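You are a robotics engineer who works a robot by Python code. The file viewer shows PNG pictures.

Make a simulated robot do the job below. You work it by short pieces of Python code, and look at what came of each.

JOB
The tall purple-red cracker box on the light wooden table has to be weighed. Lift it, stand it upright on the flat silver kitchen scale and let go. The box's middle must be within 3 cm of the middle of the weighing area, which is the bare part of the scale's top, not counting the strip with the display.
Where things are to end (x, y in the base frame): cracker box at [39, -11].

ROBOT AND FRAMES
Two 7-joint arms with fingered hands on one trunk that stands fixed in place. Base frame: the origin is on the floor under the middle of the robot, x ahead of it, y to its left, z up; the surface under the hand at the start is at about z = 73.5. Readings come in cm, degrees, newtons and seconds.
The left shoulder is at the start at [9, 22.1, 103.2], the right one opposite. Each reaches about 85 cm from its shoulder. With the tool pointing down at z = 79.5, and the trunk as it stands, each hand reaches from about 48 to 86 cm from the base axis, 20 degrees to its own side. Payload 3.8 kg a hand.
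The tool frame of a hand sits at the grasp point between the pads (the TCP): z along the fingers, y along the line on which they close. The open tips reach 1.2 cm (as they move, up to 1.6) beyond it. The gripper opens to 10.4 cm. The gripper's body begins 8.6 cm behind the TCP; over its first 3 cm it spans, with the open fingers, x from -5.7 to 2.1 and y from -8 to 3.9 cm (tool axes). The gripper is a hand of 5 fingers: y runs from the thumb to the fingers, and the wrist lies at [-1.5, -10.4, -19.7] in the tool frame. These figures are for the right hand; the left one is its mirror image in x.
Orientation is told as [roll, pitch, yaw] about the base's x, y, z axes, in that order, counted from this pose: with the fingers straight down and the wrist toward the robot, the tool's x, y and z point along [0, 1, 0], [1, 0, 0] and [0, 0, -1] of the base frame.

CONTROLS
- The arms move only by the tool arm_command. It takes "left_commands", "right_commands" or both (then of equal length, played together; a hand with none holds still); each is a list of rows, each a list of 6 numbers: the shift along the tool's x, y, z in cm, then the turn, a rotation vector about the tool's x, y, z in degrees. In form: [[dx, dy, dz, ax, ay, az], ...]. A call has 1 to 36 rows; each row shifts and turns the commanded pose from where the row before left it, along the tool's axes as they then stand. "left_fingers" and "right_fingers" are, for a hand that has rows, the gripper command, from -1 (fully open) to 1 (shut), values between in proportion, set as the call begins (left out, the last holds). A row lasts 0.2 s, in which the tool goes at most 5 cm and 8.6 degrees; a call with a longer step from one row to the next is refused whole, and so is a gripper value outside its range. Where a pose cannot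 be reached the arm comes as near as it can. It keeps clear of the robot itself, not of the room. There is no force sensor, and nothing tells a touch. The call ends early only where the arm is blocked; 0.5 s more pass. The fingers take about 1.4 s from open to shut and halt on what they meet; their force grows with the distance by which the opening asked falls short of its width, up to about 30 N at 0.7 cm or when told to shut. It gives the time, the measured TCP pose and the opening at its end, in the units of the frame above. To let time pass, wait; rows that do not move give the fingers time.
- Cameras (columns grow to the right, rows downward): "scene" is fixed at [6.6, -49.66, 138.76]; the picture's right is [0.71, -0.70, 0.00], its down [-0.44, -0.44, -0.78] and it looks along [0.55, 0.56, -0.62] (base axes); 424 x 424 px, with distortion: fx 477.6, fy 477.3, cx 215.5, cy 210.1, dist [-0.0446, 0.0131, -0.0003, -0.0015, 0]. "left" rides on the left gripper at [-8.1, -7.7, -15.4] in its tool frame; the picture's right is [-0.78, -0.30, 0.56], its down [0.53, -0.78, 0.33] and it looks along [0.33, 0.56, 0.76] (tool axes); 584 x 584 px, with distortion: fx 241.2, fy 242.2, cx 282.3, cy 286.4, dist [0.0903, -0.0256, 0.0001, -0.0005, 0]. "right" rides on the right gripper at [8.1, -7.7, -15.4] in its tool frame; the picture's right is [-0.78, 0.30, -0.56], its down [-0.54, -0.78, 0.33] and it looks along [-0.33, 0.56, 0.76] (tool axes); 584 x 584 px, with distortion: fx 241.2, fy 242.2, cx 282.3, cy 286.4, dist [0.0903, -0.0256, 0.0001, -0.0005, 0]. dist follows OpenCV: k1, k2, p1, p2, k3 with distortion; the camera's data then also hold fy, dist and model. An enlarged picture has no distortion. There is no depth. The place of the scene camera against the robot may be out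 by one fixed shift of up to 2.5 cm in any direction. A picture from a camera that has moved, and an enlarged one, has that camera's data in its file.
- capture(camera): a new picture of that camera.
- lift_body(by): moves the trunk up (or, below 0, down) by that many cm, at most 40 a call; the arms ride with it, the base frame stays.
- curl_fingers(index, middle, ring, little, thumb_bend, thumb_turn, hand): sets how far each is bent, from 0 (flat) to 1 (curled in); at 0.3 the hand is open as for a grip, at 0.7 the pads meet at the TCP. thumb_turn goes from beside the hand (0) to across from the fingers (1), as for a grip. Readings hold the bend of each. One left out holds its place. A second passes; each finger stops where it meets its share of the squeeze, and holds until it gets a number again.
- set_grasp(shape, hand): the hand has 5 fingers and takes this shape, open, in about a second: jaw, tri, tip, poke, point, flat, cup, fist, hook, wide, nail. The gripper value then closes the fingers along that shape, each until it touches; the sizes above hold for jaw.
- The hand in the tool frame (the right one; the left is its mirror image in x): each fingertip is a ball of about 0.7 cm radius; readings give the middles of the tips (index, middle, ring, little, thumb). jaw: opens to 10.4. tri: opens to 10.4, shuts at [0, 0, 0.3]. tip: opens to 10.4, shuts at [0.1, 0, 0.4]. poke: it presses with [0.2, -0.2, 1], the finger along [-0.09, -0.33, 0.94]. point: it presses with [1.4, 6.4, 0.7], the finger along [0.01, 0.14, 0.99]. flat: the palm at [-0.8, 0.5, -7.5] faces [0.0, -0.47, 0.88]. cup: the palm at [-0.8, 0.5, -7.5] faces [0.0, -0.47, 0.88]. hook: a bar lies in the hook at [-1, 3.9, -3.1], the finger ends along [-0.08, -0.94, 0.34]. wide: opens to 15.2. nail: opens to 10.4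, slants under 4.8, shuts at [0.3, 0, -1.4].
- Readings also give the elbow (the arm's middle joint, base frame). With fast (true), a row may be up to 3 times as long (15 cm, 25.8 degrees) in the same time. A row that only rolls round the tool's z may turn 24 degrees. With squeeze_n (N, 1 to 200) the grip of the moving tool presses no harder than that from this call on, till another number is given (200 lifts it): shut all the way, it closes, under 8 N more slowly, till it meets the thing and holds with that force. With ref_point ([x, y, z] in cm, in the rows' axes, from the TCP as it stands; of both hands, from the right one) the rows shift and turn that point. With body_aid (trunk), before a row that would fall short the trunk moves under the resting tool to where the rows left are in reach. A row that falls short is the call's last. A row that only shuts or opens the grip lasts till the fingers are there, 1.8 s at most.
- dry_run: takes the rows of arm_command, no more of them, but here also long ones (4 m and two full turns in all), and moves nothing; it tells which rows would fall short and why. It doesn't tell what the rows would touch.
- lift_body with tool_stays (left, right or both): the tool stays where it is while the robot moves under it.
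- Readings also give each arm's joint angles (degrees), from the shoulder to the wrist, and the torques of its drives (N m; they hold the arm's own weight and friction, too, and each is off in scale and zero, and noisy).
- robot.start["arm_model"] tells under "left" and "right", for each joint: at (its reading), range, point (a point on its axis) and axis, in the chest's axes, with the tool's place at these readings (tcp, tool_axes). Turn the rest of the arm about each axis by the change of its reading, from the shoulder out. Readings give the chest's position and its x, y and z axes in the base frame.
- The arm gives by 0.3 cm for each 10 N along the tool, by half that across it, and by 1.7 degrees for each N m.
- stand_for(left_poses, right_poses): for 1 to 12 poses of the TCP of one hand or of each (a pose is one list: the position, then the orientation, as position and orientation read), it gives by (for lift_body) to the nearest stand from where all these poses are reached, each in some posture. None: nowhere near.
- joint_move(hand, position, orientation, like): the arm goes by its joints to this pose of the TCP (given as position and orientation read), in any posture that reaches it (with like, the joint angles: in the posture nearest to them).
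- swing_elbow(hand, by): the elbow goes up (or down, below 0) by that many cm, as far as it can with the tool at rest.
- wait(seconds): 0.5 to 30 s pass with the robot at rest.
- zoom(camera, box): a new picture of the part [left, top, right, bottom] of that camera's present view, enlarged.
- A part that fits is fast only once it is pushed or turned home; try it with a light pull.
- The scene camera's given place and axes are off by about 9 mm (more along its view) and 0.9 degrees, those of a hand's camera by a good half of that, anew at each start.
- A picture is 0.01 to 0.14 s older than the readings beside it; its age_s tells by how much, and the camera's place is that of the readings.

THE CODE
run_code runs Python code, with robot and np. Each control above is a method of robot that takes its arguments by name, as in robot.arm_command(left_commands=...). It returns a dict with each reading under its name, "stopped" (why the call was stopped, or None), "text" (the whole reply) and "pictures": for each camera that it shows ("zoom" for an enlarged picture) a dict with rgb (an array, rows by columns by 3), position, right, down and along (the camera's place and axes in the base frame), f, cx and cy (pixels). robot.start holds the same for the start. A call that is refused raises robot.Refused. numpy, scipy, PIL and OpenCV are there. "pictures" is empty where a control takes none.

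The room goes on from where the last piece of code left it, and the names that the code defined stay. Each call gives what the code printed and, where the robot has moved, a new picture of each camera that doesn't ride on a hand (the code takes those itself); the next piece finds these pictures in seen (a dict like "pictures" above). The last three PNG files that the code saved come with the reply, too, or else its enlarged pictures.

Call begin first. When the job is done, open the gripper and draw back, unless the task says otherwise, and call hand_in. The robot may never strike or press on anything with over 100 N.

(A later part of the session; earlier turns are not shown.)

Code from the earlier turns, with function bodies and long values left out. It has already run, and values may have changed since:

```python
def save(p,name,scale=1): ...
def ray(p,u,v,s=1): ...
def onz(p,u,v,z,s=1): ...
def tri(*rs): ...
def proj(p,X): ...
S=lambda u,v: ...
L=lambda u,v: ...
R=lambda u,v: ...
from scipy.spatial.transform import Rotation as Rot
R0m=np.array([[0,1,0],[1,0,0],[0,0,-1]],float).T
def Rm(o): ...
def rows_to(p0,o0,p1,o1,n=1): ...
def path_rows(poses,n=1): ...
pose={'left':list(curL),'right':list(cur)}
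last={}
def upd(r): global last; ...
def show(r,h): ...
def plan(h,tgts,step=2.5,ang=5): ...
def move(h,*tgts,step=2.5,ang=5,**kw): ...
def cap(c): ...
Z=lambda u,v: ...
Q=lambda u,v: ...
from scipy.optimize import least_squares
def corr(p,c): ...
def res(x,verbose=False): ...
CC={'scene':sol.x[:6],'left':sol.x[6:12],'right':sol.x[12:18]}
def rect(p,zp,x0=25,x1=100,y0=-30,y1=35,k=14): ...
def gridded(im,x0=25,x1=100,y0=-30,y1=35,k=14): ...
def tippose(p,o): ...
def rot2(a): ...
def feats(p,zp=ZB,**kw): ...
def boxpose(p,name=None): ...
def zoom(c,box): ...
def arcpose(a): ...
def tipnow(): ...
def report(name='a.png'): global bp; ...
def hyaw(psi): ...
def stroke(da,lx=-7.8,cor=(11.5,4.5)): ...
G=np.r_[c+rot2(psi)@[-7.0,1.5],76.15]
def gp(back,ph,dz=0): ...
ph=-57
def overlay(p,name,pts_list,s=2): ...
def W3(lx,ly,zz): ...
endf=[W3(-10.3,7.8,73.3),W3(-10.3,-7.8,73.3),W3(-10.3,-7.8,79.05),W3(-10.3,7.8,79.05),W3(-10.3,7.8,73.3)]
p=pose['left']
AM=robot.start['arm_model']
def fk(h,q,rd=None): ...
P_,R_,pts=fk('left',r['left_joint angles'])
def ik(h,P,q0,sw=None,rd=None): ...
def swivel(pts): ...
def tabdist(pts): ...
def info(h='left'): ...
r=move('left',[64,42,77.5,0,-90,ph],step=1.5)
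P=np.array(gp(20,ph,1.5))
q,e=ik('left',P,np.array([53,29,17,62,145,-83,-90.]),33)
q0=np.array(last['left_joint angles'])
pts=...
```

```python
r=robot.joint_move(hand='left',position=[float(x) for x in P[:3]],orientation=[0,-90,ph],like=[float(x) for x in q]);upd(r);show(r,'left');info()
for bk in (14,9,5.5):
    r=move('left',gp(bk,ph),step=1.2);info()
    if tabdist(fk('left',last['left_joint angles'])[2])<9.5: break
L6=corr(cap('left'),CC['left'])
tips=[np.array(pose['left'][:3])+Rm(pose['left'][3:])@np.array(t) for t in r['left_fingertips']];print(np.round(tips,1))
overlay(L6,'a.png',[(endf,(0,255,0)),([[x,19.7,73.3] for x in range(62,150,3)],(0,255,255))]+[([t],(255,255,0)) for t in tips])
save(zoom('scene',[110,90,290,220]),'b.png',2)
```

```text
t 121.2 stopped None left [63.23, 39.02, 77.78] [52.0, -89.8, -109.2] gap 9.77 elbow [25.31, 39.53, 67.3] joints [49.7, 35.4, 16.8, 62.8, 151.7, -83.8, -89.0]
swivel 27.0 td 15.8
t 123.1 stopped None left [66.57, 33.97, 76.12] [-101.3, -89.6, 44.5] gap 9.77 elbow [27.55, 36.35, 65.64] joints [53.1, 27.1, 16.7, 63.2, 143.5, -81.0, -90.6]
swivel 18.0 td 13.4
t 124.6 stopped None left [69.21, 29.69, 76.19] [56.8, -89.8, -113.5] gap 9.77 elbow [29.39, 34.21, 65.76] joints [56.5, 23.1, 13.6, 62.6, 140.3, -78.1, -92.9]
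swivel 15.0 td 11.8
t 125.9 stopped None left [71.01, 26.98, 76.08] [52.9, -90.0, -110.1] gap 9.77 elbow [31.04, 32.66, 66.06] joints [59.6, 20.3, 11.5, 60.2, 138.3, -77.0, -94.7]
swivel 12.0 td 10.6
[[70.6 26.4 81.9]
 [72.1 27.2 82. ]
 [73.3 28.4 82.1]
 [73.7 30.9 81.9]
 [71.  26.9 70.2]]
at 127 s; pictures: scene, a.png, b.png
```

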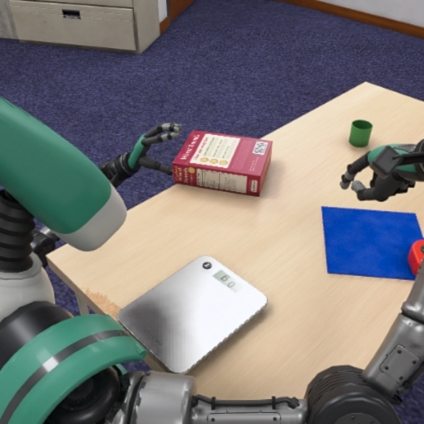

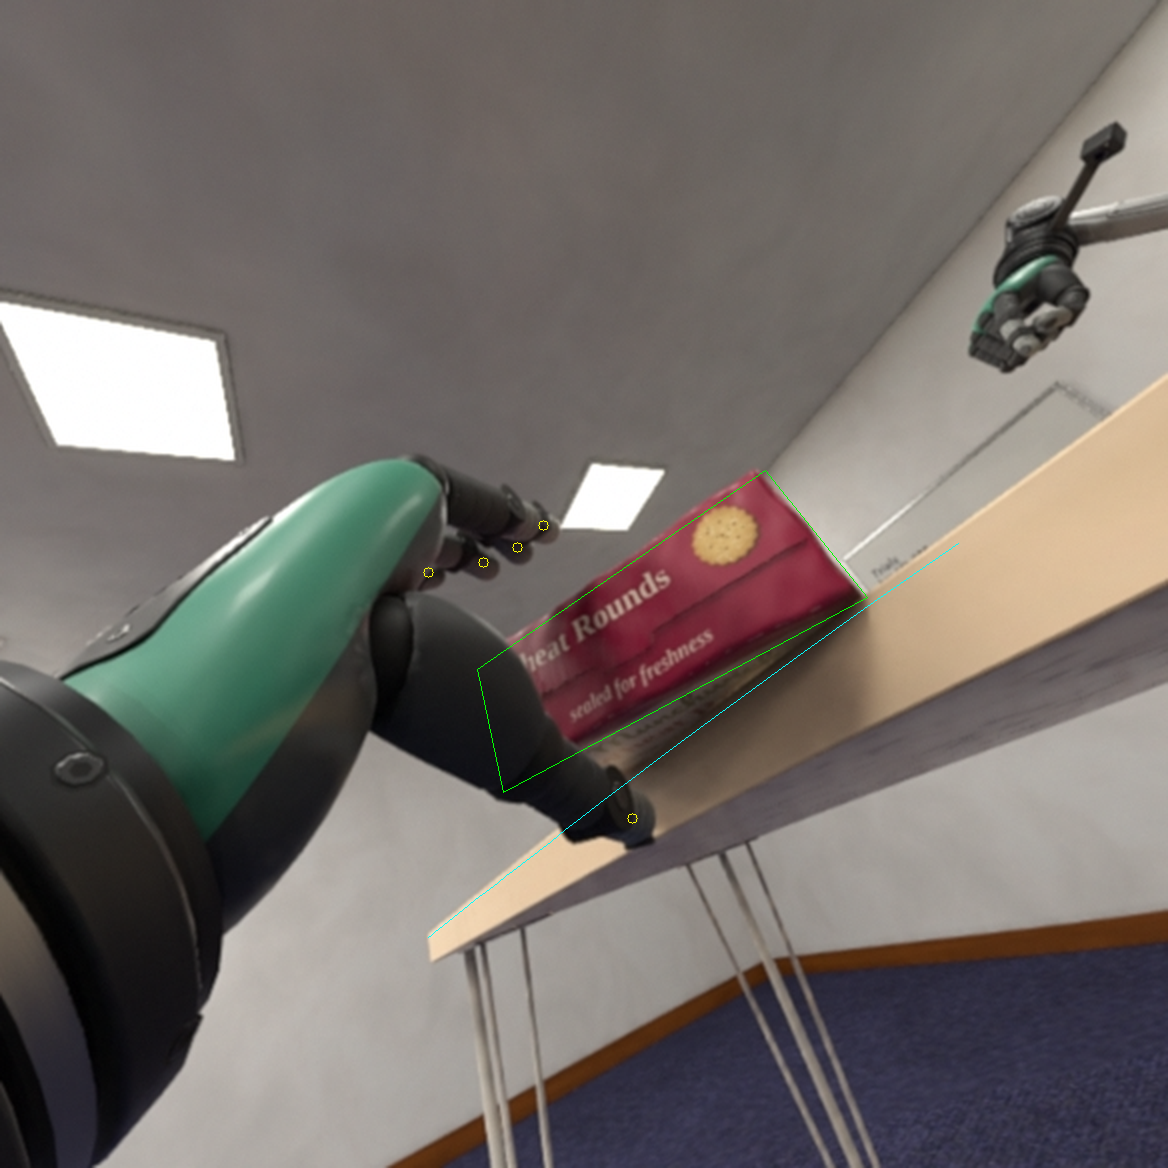

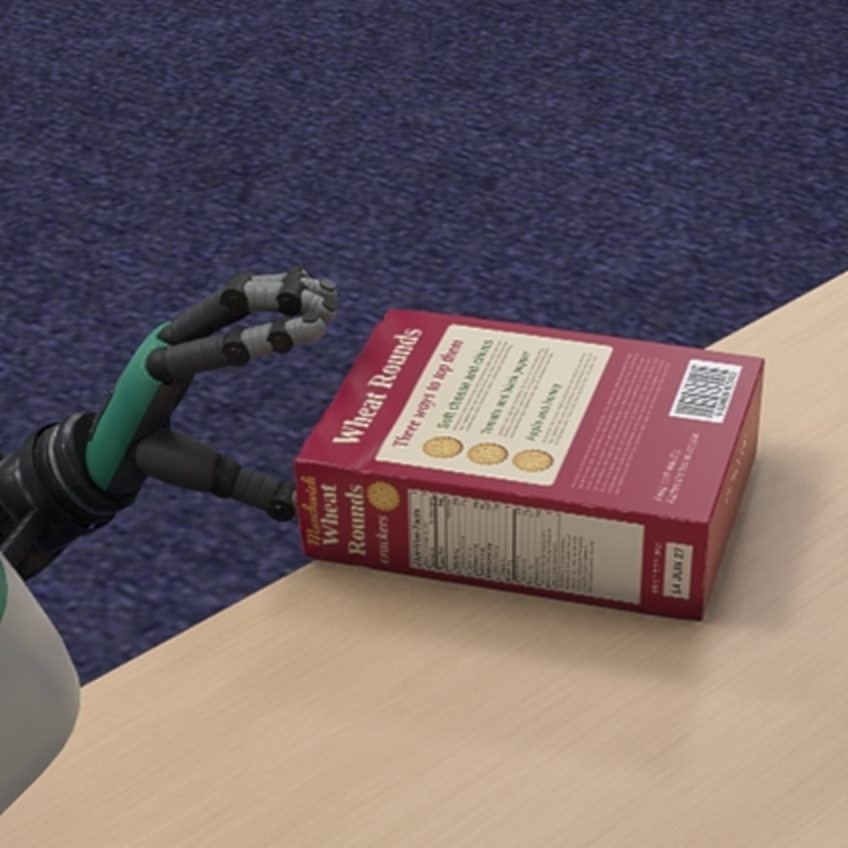

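```python
r=move('left',gp(0,ph),step=0.7);info()
L6=corr(cap('left'),CC['left'])
tips=[np.array(pose['left'][:3])+Rm(pose['left'][3:])@np.array(t) for t in r['left_fingertips']];print(np.round(tips,1))
overlay(L6,'a.png',[(endf,(0,255,0)),([[x,19.7,73.3] for x in range(64,150,3)],(0,255,255))]+[([t],(255,255,0)) for t in tips])
zz=zoom('scene',[110,90,290,220]);save(zz,'b.png',2);bp2=boxpose(zz)
print(r['left_joint torques'])
```

```text
t 131.2 stopped None left [74.28, 22.29, 76.14] [27.1, -90.0, -84.3] gap 9.77 elbow [33.24, 30.28, 67.03] joints [64.6, 15.5, 8.6, 55.8, 135.2, -74.7, -98.0]
swivel 8.0 td 8.5
[[73.9 21.7 82. ]
 [75.4 22.5 82. ]
 [76.6 23.8 82.1]
 [77.  26.2 81.9]
 [74.3 22.2 70.2]]
box [76.36 15.44] -59.8 scale 0.995 inl 52
[15.36, 5.81, 1.77, 6.57, 0.84, -0.19, 0.04]
at 132 s; pictures: scene, a.png, b.png
```

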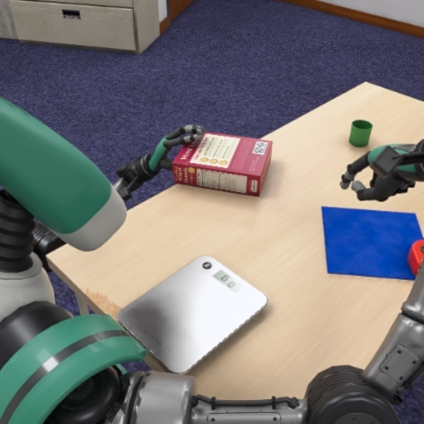

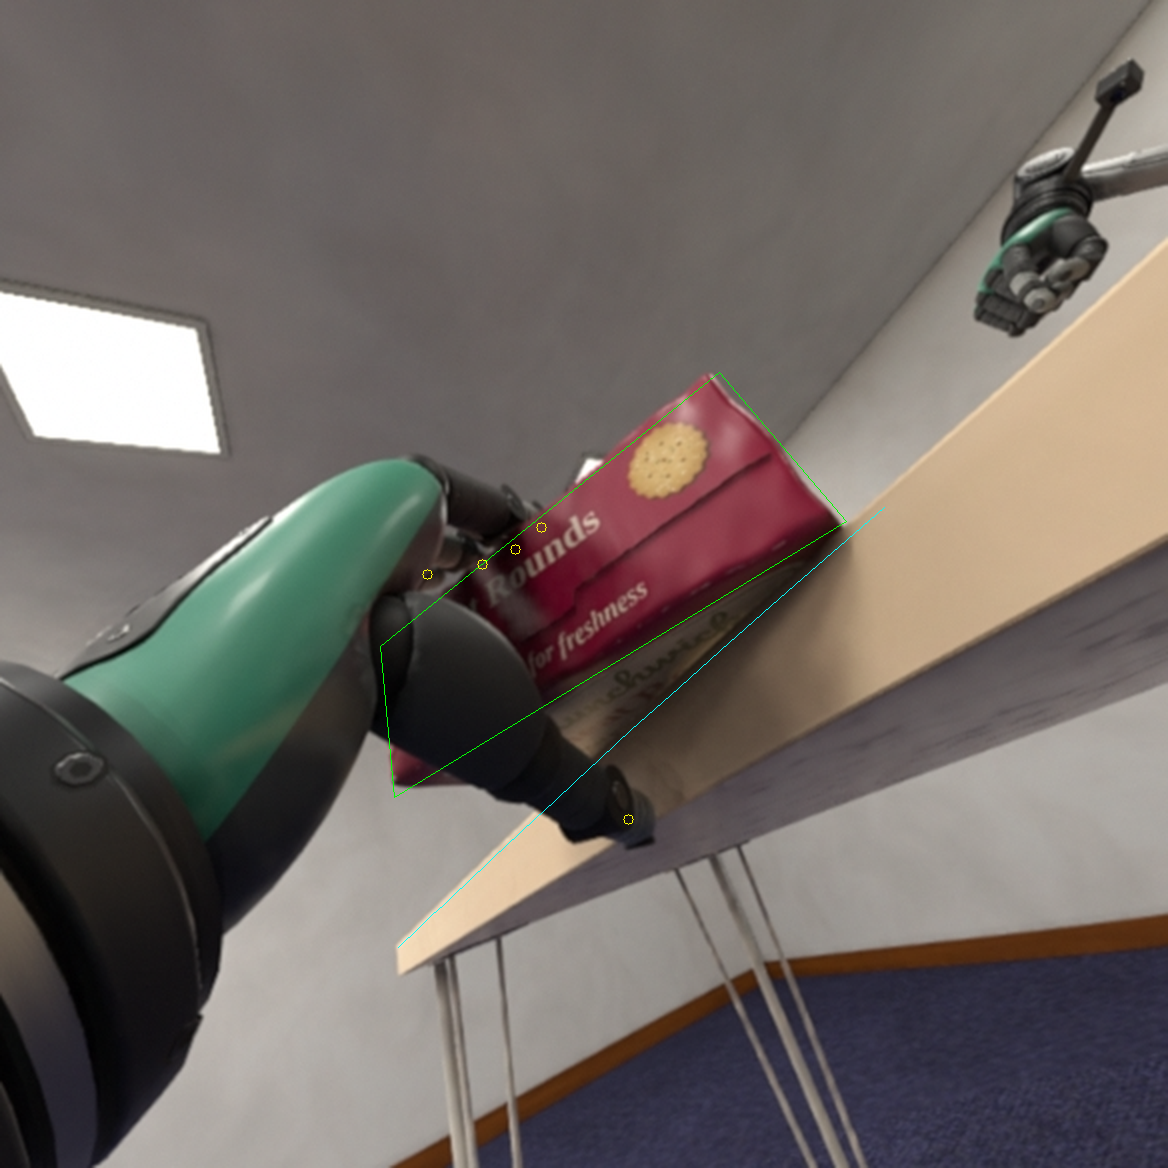

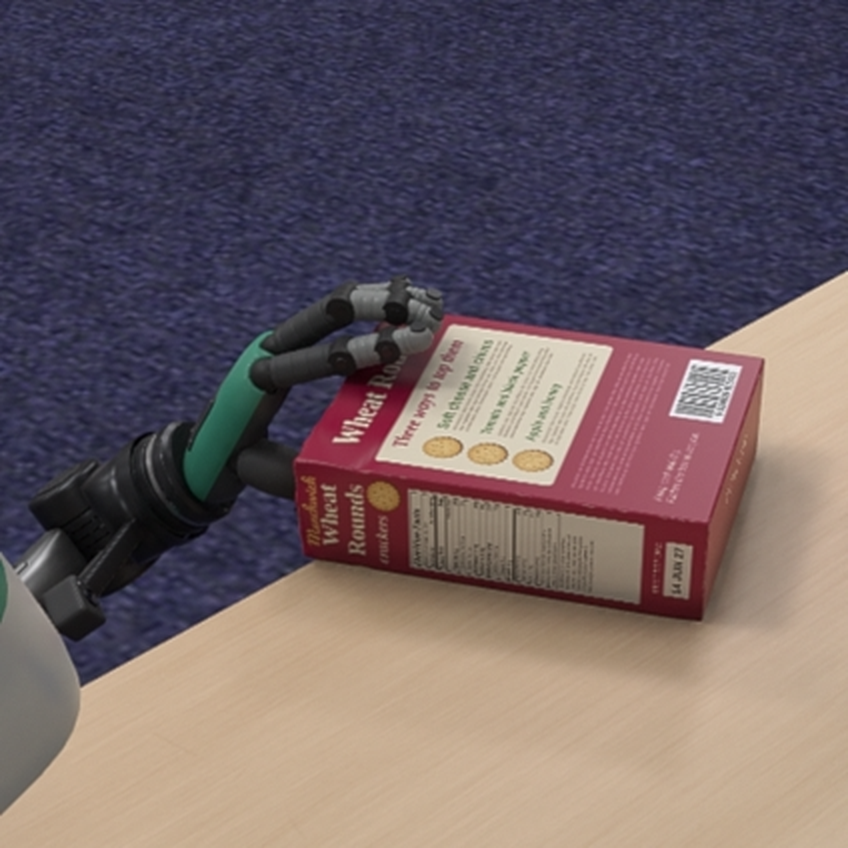

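```python
r=robot.arm_command(left_commands=[[0,0.15,0,0,0,0]]+[[0]*6]*3,left_fingers=-0.4,squeeze_n=20);upd(r);show(r,'left');print(r['left_fingertips'])
save(cap('left'),'c.png',1.5)
r=robot.arm_command(left_commands=[[0]*6]*6,left_fingers=1,squeeze_n=20);upd(r);show(r,'left');print(r['left_fingertips'],r['left_bend'],r['left_joint torques'])
save(cap('left'),'a.png',1.5)
zz=zoom('scene',[110,90,290,220]);save(zz,'b.png',2);bp2=boxpose(zz)
```

```text
t 135.5 stopped None left [74.19, 22.12, 76.45] [58.8, -89.8, -115.9] gap 7.18 elbow [33.23, 30.68, 67.17] joints [64.5, 15.6, 8.6, 56.3, 135.0, -74.4, -97.8]
[[-0.61, 4.33, 0.34], [1.09, 4.24, 0.35], [2.87, 4.36, 0.05], [4.2, 4.6, -1.35], [0.05, -4.4, 0.28]]
t 137.6 stopped None left [74.21, 22.13, 76.42] [63.6, -89.6, -121.0] gap 5.18 elbow [33.25, 30.02, 66.9] joints [64.6, 15.7, 8.6, 56.1, 135.0, -74.5, -97.9]
[[-0.6, 3.46, 0.45], [1.13, 3.55, 0.45], [2.84, 3.56, 0.04], [4.33, 3.94, -1.14], [0.02, -3.27, 0.24]] [0.48, 0.48, 0.49, 0.47, 0.53, 1.0] [13.85, 5.98, 1.05, 5.37, 0.39, -0.19, 0.2]
box [76.26 15.33] -59.7 scale 0.993 inl 52
at 138 s; pictures: scene, c.png, a.png, b.png
```

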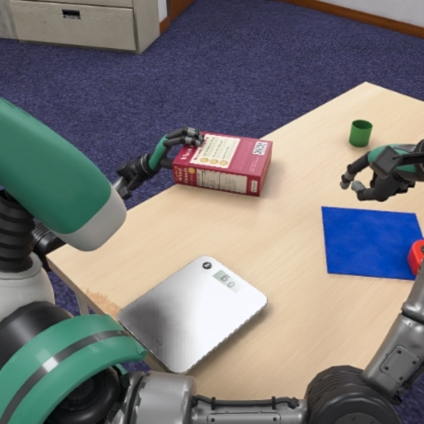

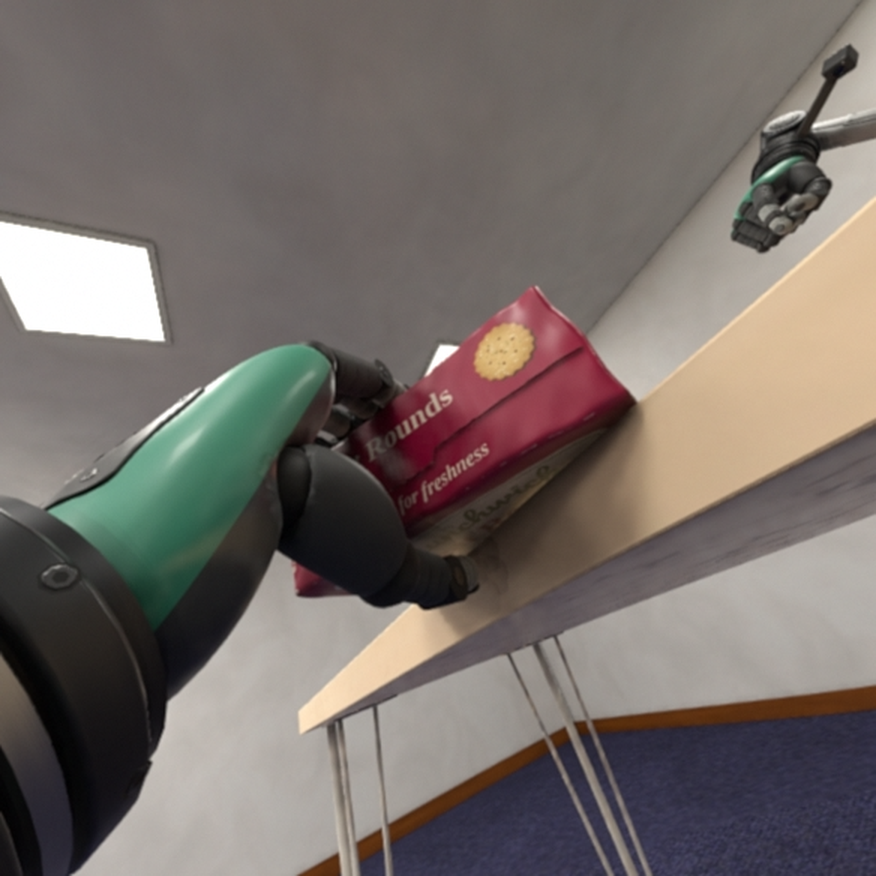

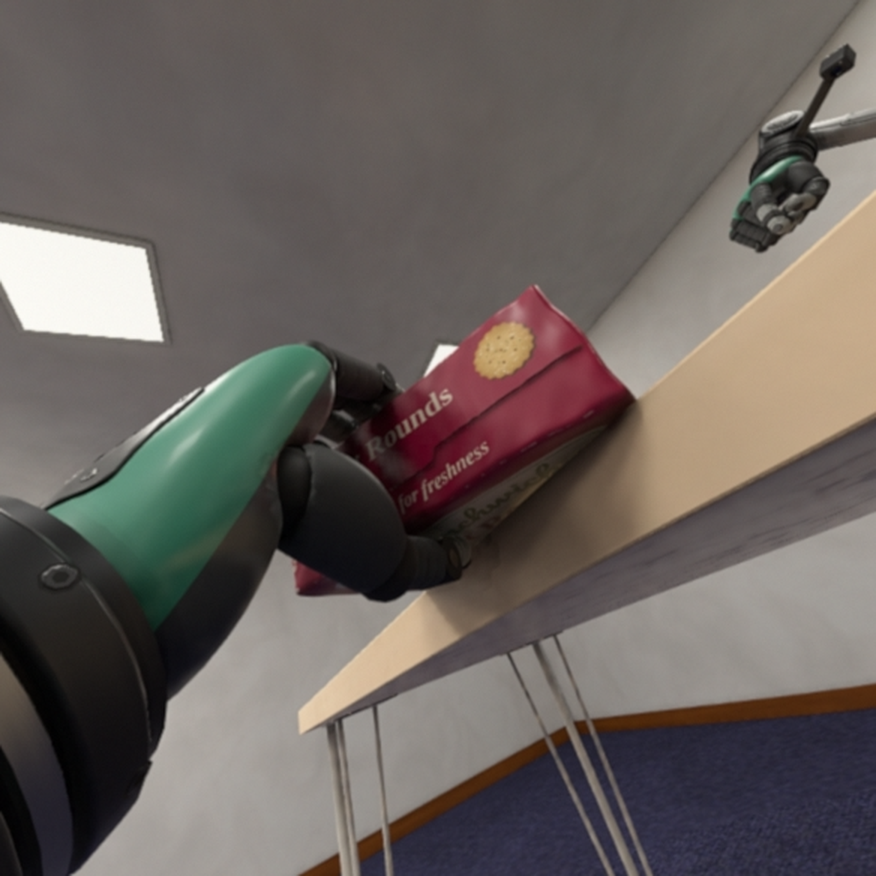

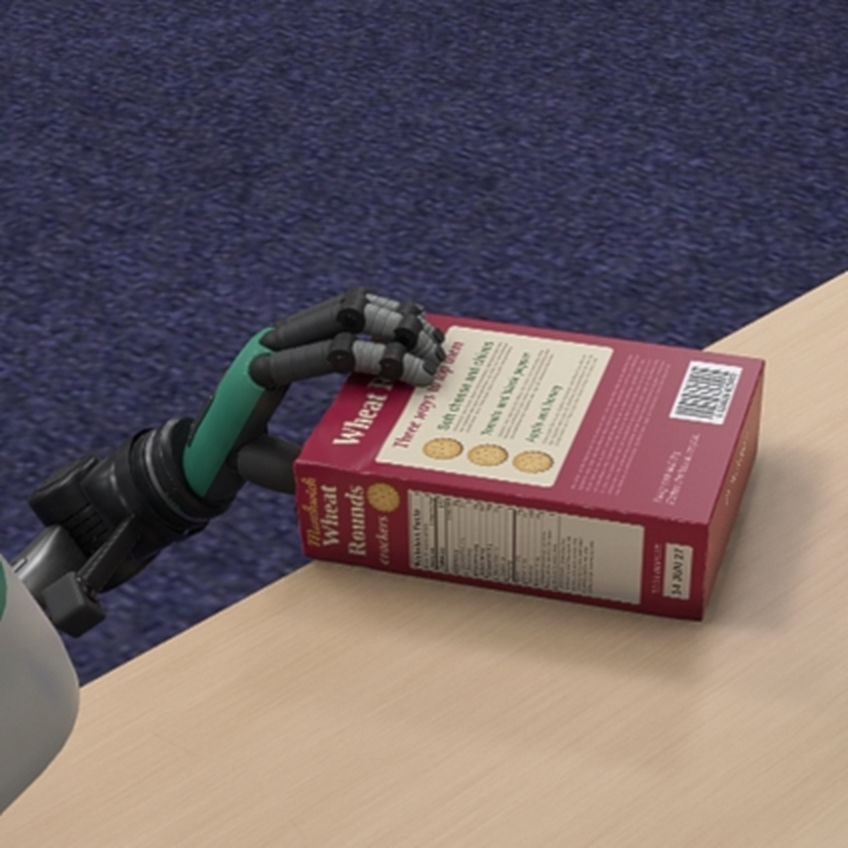

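```python
import warnings;warnings.filterwarnings('ignore')
c,psi=np.array([76.33,15.4]),-59.8
def T_of(p): T=np.eye(4);T[:3,:3]=Rm(p[3:]);T[:3,3]=p[:3];return T
def p_of(T): return list(T[:3,3])+list(Rot.from_matrix(T[:3,:3]@R0m.T).as_euler('xyz',degrees=True))
# box frame: origin at centre; x = front->back (thickness), y = width, z = bottom->top
def Tbox(E,psi,th):
    Rz=Rot.from_euler('z',psi,degrees=True).as_matrix();Rb=Rz@Rot.from_euler('y',th-90,degrees=True).as_matrix()
    T=np.eye(4);T[:3,:3]=Rb;T[:3,3]=np.array(E)+Rb@[2.82,0,10.3];return T
E0=np.r_[c+rot2(psi)@[10.3,0],73.4]
Tb0=Tbox(E0,psi,0);print(Tb0.round(2))
Tg=np.linalg.inv(Tb0)@T_of(pose['left']);print(Tg.round(3))
def hp(E,psi,th): return p_of(Tbox(E,psi,th)@Tg)
for th in (10,20):
    r=move('left',hp(E0+[0,0,0.1],psi,th-5),hp(E0+[0,0,0.1],psi,th),step=0.6,ang=2);info();print(r['left_fingertips'])
    if tabdist(fk('left',last['left_joint angles'])[2])<8: break
save(cap('left'),'a.png',1.5)
zz=zoom('scene',[110,70,310,220]);save(zz,'b.png',2)
```

```text
[[ 0.    0.86 -0.5  76.33]
 [-0.    0.5   0.86 15.4 ]
 [ 1.    0.    0.   76.22]
 [ 0.    0.    0.    1.  ]]
[[ 6.000e-03  1.000e+00 -3.000e-03  2.000e-01]
 [ 9.990e-01 -6.000e-03  4.200e-02  1.553e+00]
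 [ 4.200e-02 -3.000e-03 -9.990e-01  6.883e+00]
 [ 0.000e+00  0.000e+00  0.000e+00  1.000e+00]]
t 139.1 stopped None left [74.57, 21.56, 79.3] [3.7, -80.1, -61.0] gap 5.1 elbow [32.79, 32.4, 67.37] joints [64.4, 20.6, 4.5, 66.5, 128.5, -66.2, -87.1]
swivel 15.0 td 10.1
[[-0.62, 3.41, 0.37], [1.06, 3.45, 0.38], [2.88, 3.52, 0.06], [4.21, 3.87, -1.23], [0.0, -3.35, 0.28]]
t 140.7 stopped None left [75.4, 20.35, 82.18] [3.2, -69.8, -60.7] gap 5.1 elbow [33.57, 35.37, 69.98] joints [68.7, 27.2, -3.1, 71.6, 122.5, -60.3, -75.9]
swivel 23.0 td 11.8
[[-0.62, 3.41, 0.37], [1.06, 3.45, 0.38], [2.88, 3.52, 0.06], [4.21, 3.87, -1.23], [0.0, -3.35, 0.28]]
at 141 s; pictures: scene, a.png, b.png
```

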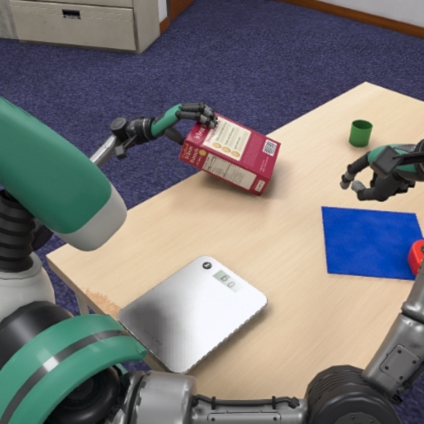

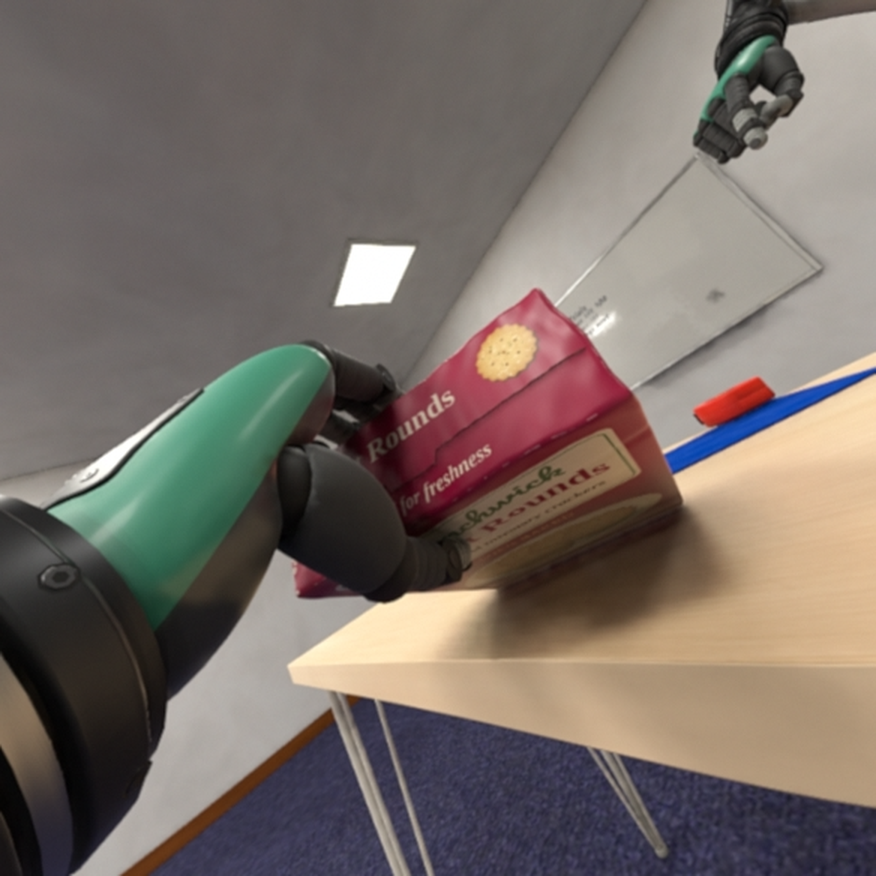

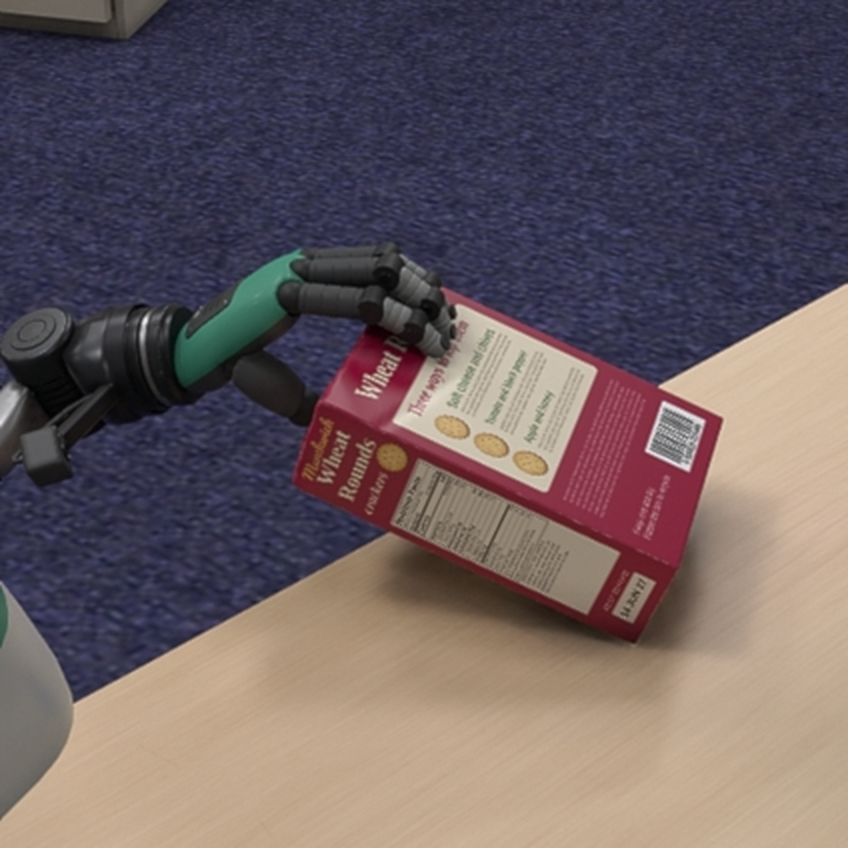

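```python
r=move('left',*[hp(E0+[0,0,0.1],psi,th) for th in (25,30,35,40)],step=0.7,ang=2);info();print(r['left_fingertips'])
r=move('left',hp(E0+[0,0,1.5],psi,43),hp(E0+[-3,-0.5,1.8],psi,50),hp(E0+[-6,-1,1.8],psi,60),step=0.7,ang=2);info();print(r['left_fingertips'])
save(cap('left'),'a.png',1.5)
zz=zoom('scene',[110,50,310,230]);save(zz,'b.png',2)
```

```text
t 143.7 stopped None left [77.18, 17.07, 86.9] [2.6, -49.7, -60.1] gap 5.1 elbow [37.74, 37.45, 77.2] joints [86.8, 33.2, -19.4, 71.0, 106.2, -60.3, -53.5]
swivel 34.0 td 14.2
[[-0.62, 3.41, 0.37], [1.06, 3.45, 0.38], [2.88, 3.52, 0.06], [4.21, 3.87, -1.23], [-0.09, -3.35, 0.29]]
t 146.9 stopped None left [73.84, 11.3, 91.73] [2.8, -30.0, -60.2] gap 5.05 elbow [39.67, 36.58, 84.06] joints [104.6, 33.5, -35.1, 75.4, 92.5, -69.3, -29.4]
swivel 45.0 td 16.4
[[-0.62, 3.41, 0.37], [1.18, 3.49, 0.37], [2.73, 3.54, -0.02], [4.21, 3.7, -1.23], [-0.08, -3.4, 0.3]]
at 147 s; pictures: scene, a.png, b.png
```

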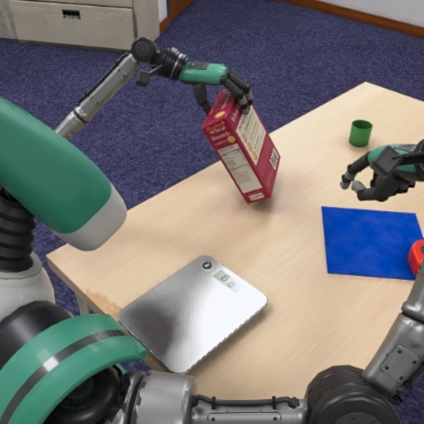

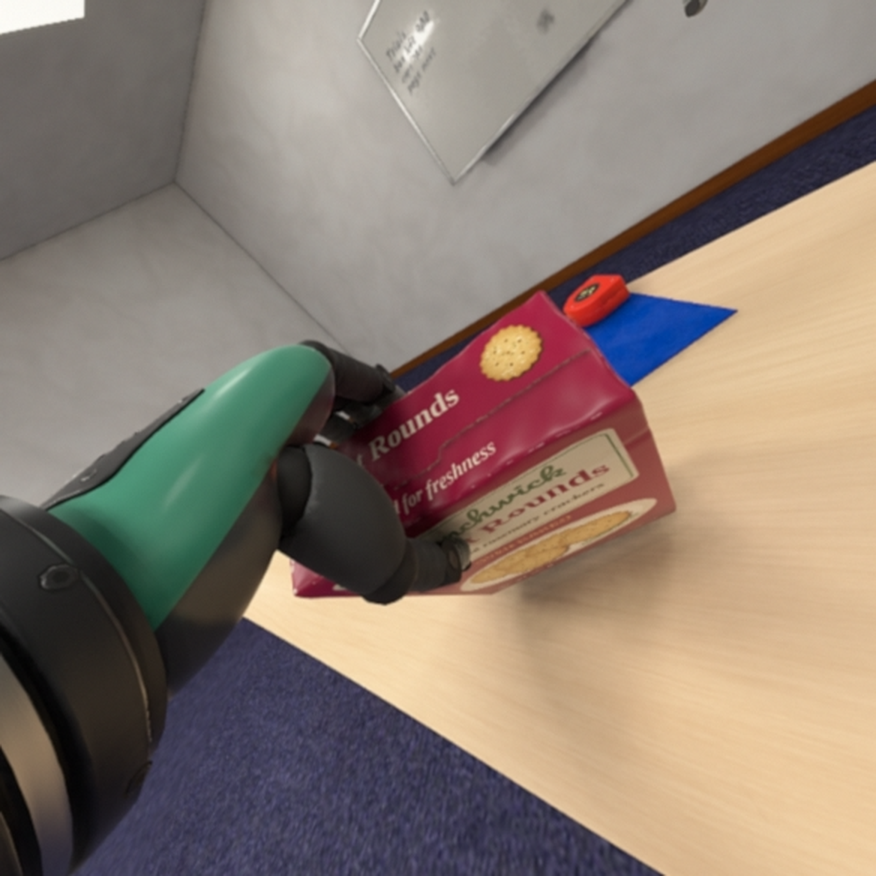

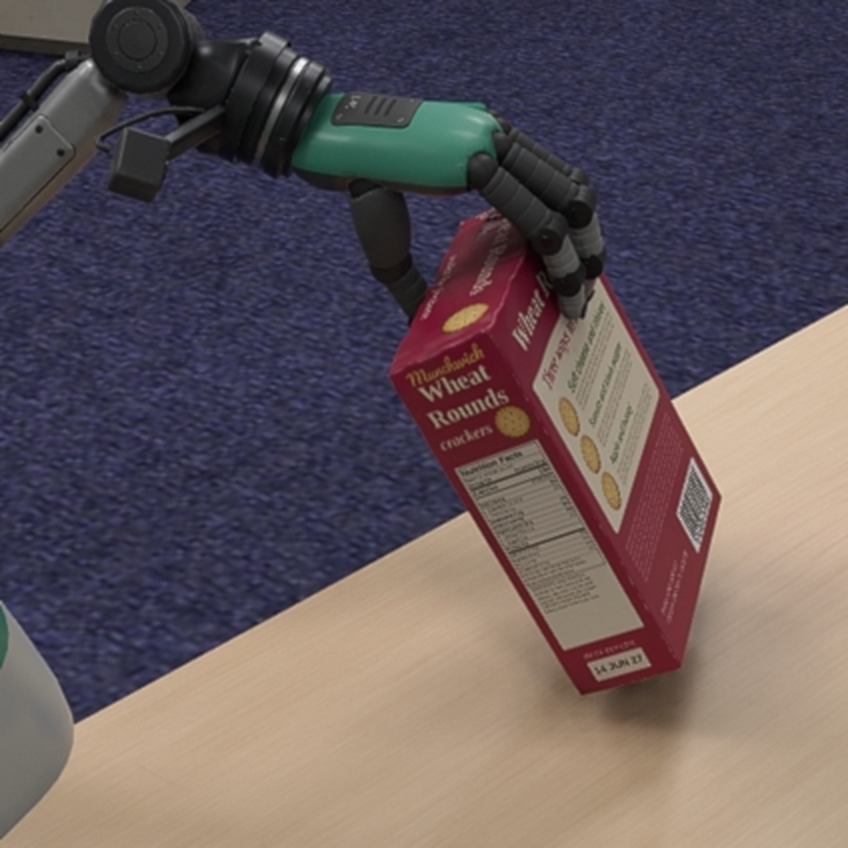

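```python
r=move('left',hp([72,5,75.5],-56,70),hp([68.5,4.5,75.7],-50,80),hp([65,4,76],-42,90),step=0.8,ang=2.5);info();print(r['left_fingertips'])
if r and not r['stopped']:
    r=robot.lift_body(by=13,tool_stays='both');upd(r);show(r,'left');show(r,'right');info();print(r['chest position'],r['trunk travel left (down, up)'])
L7=corr(cap('left'),CC['left']);save(L7,'a.png',2)
S7=zoom('scene',[130,60,310,240]);save(S7,'b.png',2)
R7=corr(cap('right'),CC['right']);save(R7,'c.png',2)
```

```text
t 150.6 stopped None left [68.3, 3.37, 93.14] [2.2, 0.3, -42.4] gap 5.04 elbow [42.66, 29.65, 92.8] joints [125.4, 19.1, -53.3, 71.9, 75.1, -92.3, 6.3]
swivel 61.0 td 18.1
[[-0.68, 3.43, 0.41], [1.16, 3.46, 0.43], [2.73, 3.54, 0.05], [4.24, 3.51, -1.2], [-0.12, -3.47, 0.33]]
t 153.3 stopped None left [68.22, 3.2, 92.78] [2.3, 0.6, -42.3] gap 4.99 elbow [36.35, 30.12, 102.92] joints [98.2, 21.2, -64.2, 68.8, 72.3, -72.6, 0.5]
t 153.3 stopped None right [59.83, -30.38, 96.67] [0.0, -5.2, 61.6] gap 9.6 elbow [25.72, -45.54, 101.46] joints [86.1, 57.0, -43.4, 78.2, 102.5, -86.6, -42.2]
swivel 67.0 td 31.3
[4.53, 0.02, 106.05] [-14.0, 31.7]
at 153 s; pictures: scene, a.png, b.png, c.png
```

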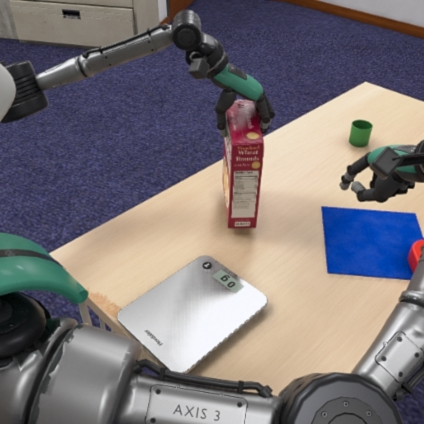

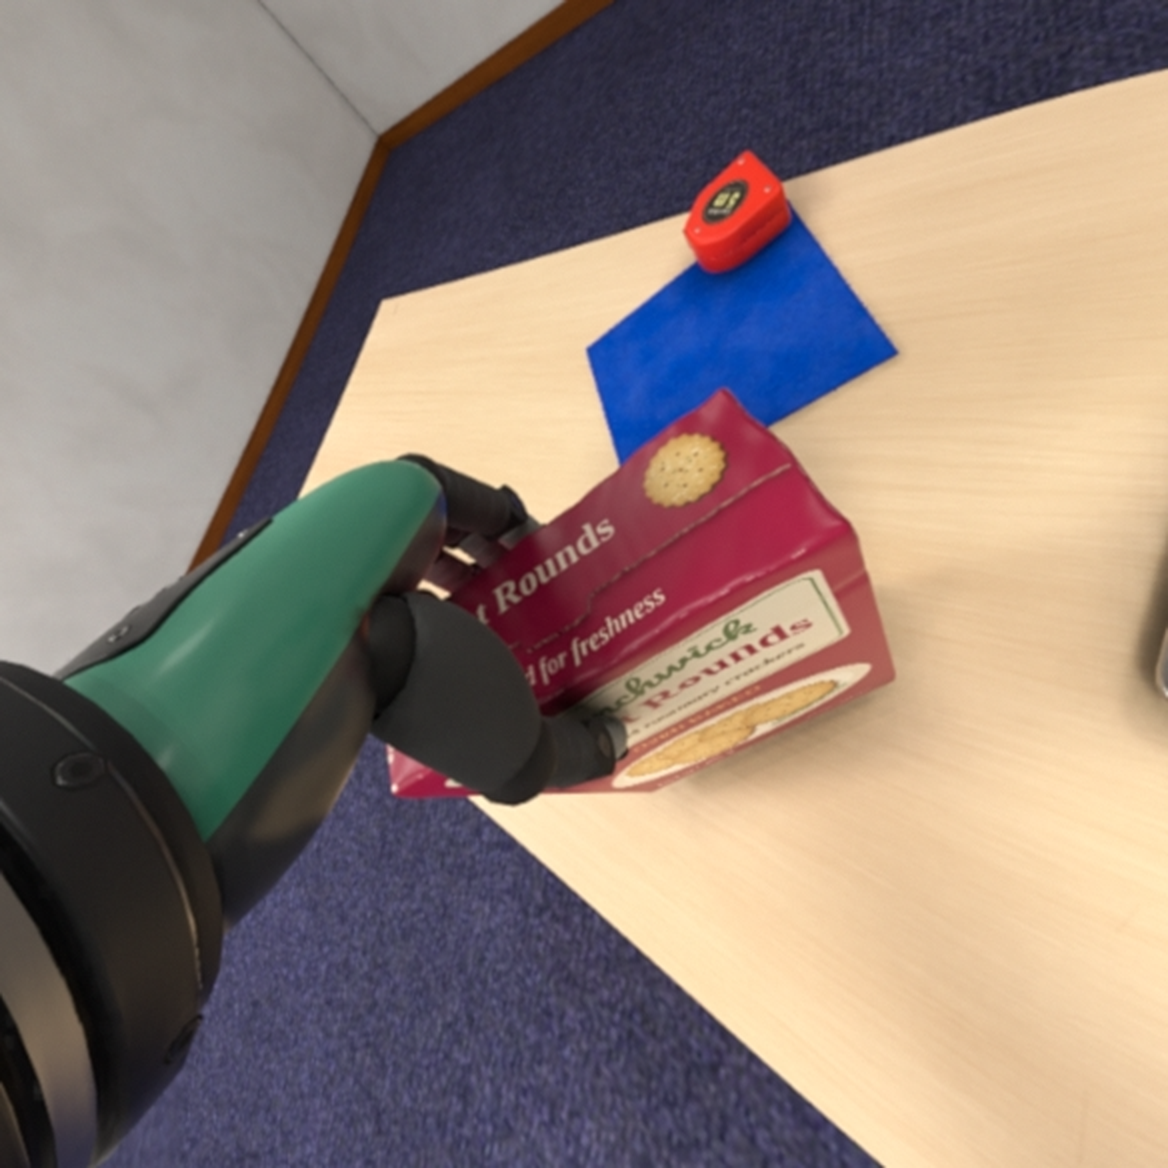

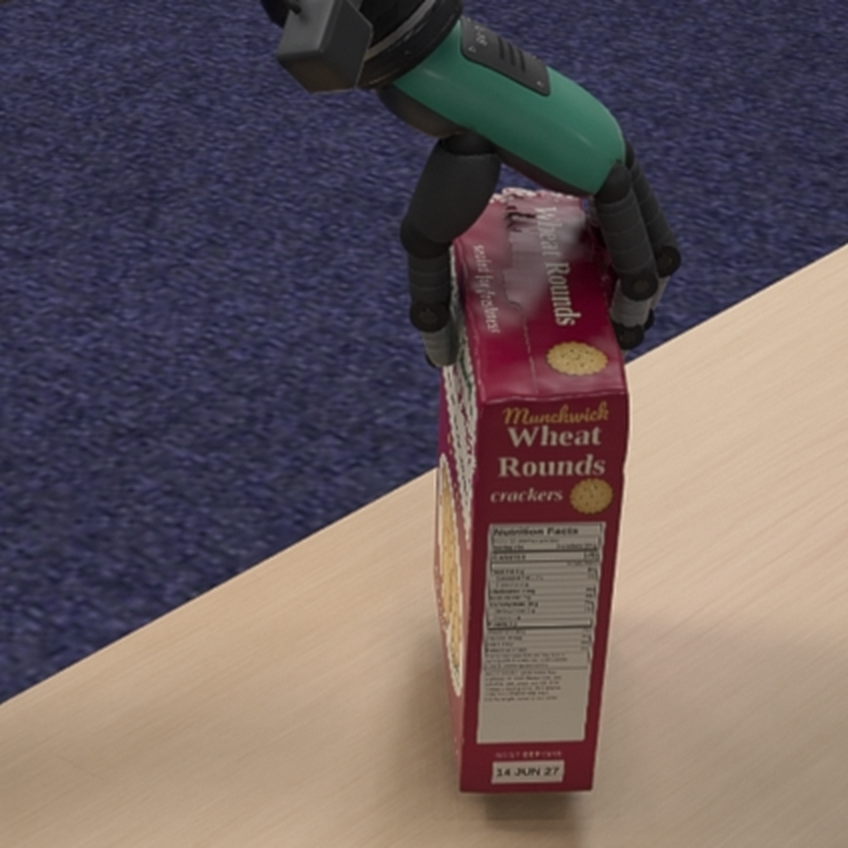

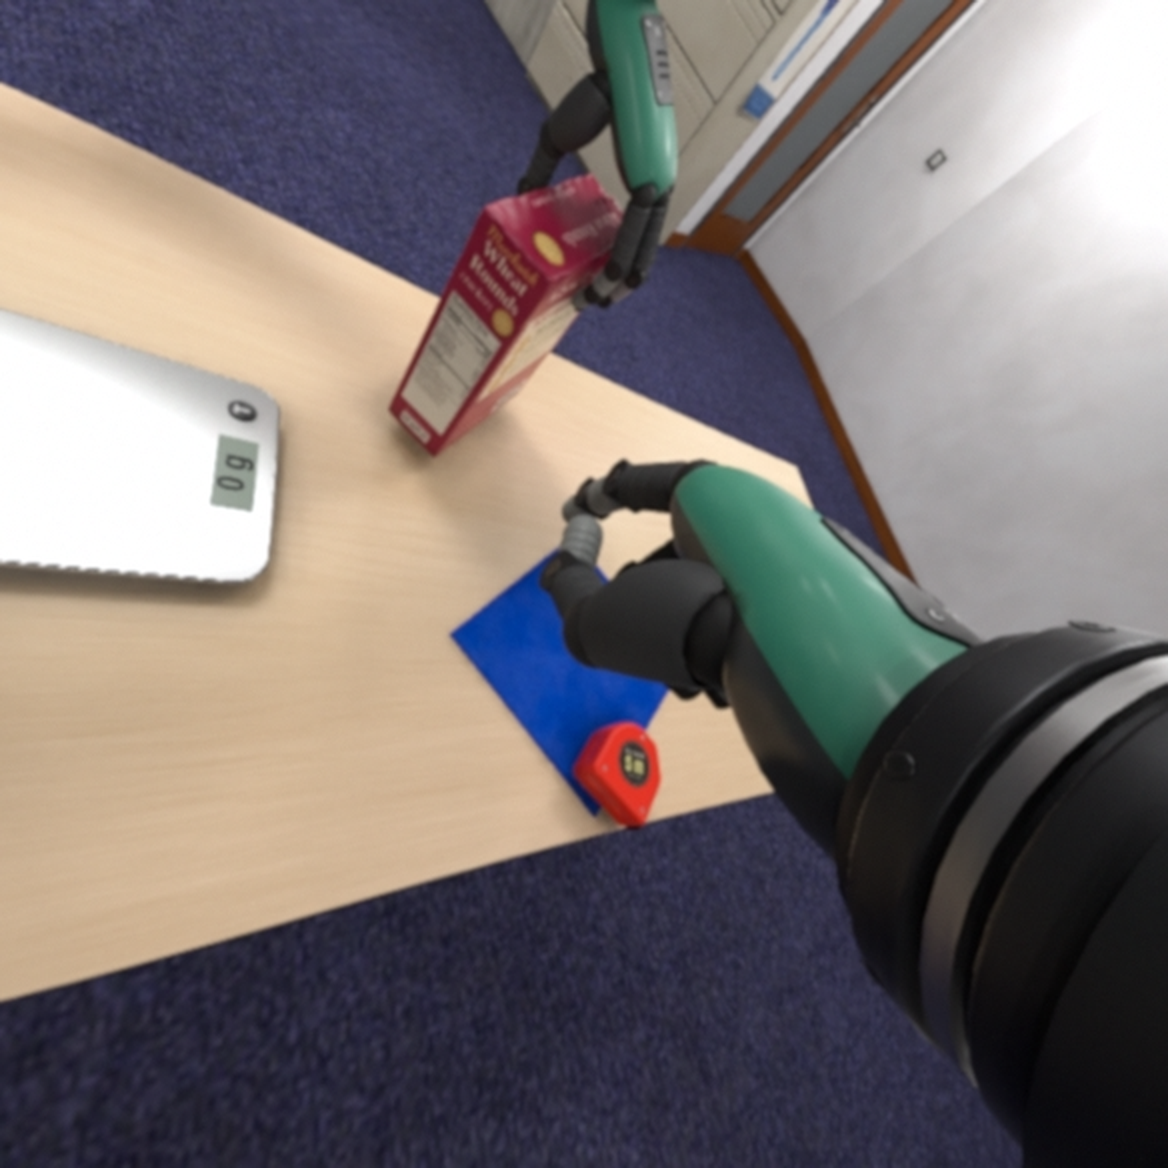

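```python
HD=np.array([2.82,7.8,10.28])
sg={'FTR':(-1,-1,1),'BTR':(1,-1,1),'FBR':(-1,-1,-1),'BBR':(1,-1,-1),'FTL':(-1,1,1),'FBL':(-1,1,-1),'BTL':(1,1,1),'BBL':(1,1,-1)}
def fitbox(ob,T0):
    def TT(x):
        T=T0.copy();T[:3,:3]=Rot.from_rotvec(x[3:]).as_matrix()@T0[:3,:3];T[:3,3]+=x[:3];return T
    def f(x):
        T=TT(x);o=[]
        for p,s,d in ob:
            for n,uv in d.items():
                X=T[:3,:3]@(HD*sg[n])+T[:3,3];o_,r_=ray(p,*uv,s);o+=list(np.cross(X-o_,r_))
        return np.array(o)
    s=least_squares(f,np.zeros(6),loss='soft_l1',f_scale=0.15);T=TT(s.x)
    print('centre',T[:3,3].round(2),'rpy',Rot.from_matrix(T[:3,:3]).as_euler('xyz',degrees=True).round(1),'res',np.linalg.norm(s.fun.reshape(-1,3),axis=1).round(2))
    return T
T0=T_of(pose['left'])@np.linalg.inv(Tg);print(T0[:3,3].round(2),Rot.from_matrix(T0[:3,:3]).as_euler('xyz',degrees=True).round(1))
Tb=fitbox([(L7,2,{'FTR':(851,525),'BTR':(724,388),'FBR':(895,680),'FTL':(392,796),'FBL':(655,792)}),
 (S7,2,{'FTR':(478,402),'BTR':(628,394),'FBR':(459,791),'BBR':(594,791)}),
 (R7,2,{'FTR':(486,207),'FBR':(389,409),'BBR':(434,457),'FTL':(590,174)})],T0)
Tg=np.linalg.inv(Tb)@T_of(pose['left']);print(Tg.round(3))
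def hb(x,y,zb,yaw):
    T=np.eye(4);T[:3,:3]=Rot.from_euler('z',yaw,degrees=True).as_matrix();T[:3,3]=[x,y,zb+HD[2]];return p_of(T@Tg)
r=move('right',[52,-35,97,0,0,72])
for yw in (0,-10,-20):
    P=[pose['left'],hb(64,1,79,-38),hb(52,-5,79,-20),hb(39,-11.3,78.5,yw),hb(39,-11.3,74.8,yw),hb(39,-11.3,84,yw)]
    print(yw,np.round(P[-2],1),robot.dry_run(left_commands=path_rows(P,4))['text'].split('left fingertips')[0])
```

```text
[66.99  2.2  85.9 ] [ -0.1   0.4 -41.9]
centre [67.53  2.15 85.54] rpy [  2.5   0.8 -41.6] res [0.07 0.19 0.05 0.27 0.07 0.33 0.17 0.15 0.22 0.16 0.16 0.07 0.04]
[[ 1.200e-02  1.000e+00  4.000e-03 -2.810e-01]
 [ 1.000e+00 -1.200e-02 -3.000e-03  1.561e+00]
 [-3.000e-03  4.000e-03 -1.000e+00  7.180e+00]
 [ 0.000e+00  0.000e+00  0.000e+00  1.000e+00]]
t 155.0 stopped None right [52.05, -34.75, 97.08] [0.0, 0.0, 71.5] gap 9.6 elbow [20.85, -48.4, 102.21] joints [81.6, 68.2, -39.3, 87.0, 110.2, -95.9, -49.9]
0 [38.7 -9.7 92.3 -0.2 -0.2 -0.7] every row is in reach

-10 [ 39.   -9.7  92.3  -0.2  -0.2 -10.7] every row is in reach

-20 [ 39.3  -9.7  92.3  -0.2  -0.2 -20.7] every row is in reach
at 155 s; pictures: scene
```

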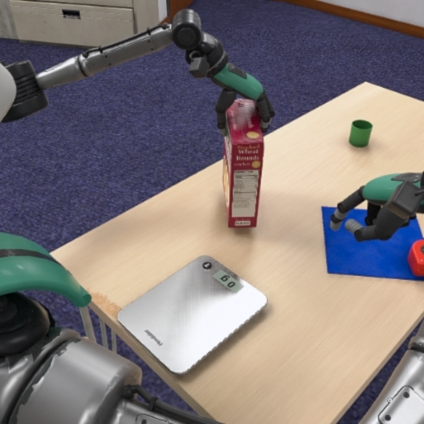

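```python
r=move('left',hb(66,2,79,-40),hb(52,-5,79.5,-20),step=1.2,ang=3);info()
r=move('left',hb(39,-11.3,79,-3),hb(39,-11.3,78,-3),step=1.0,ang=3);info();print(r['left_fingertips'],r['left_joint torques'])
L8=corr(cap('left'),CC['left']);save(L8,'a.png',2)
S8=zoom('scene',[60,130,320,390]);save(S8,'b.png',2.5)
R8=zoom('right',[0,30,300,330]);save(R8,'c.png',2)
```

```text
t 159.1 stopped None left [52.17, -3.49, 97.03] [-0.2, -0.1, -20.9] gap 5.0 elbow [36.23, 31.28, 104.24] joints [101.0, 24.0, -66.7, 106.8, 60.8, -91.7, 55.0]
swivel 75.0 td 32.7
t 162.8 stopped None left [38.89, -9.75, 95.16] [-0.2, -0.1, -3.4] gap 5.01 elbow [36.46, 24.58, 112.58] joints [117.4, 10.0, -82.2, 118.0, 69.6, -101.6, 101.2]
swivel 97.0 td 36.8
[[-0.62, 3.37, 0.42], [1.02, 3.45, 0.46], [2.84, 3.46, -0.01], [4.18, 3.43, -1.15], [0.01, -3.39, 0.31]] [13.99, 3.39, 9.62, -2.51, -1.24, -0.35, 0.12]
at 163 s; pictures: scene, a.png, b.png, c.png
```

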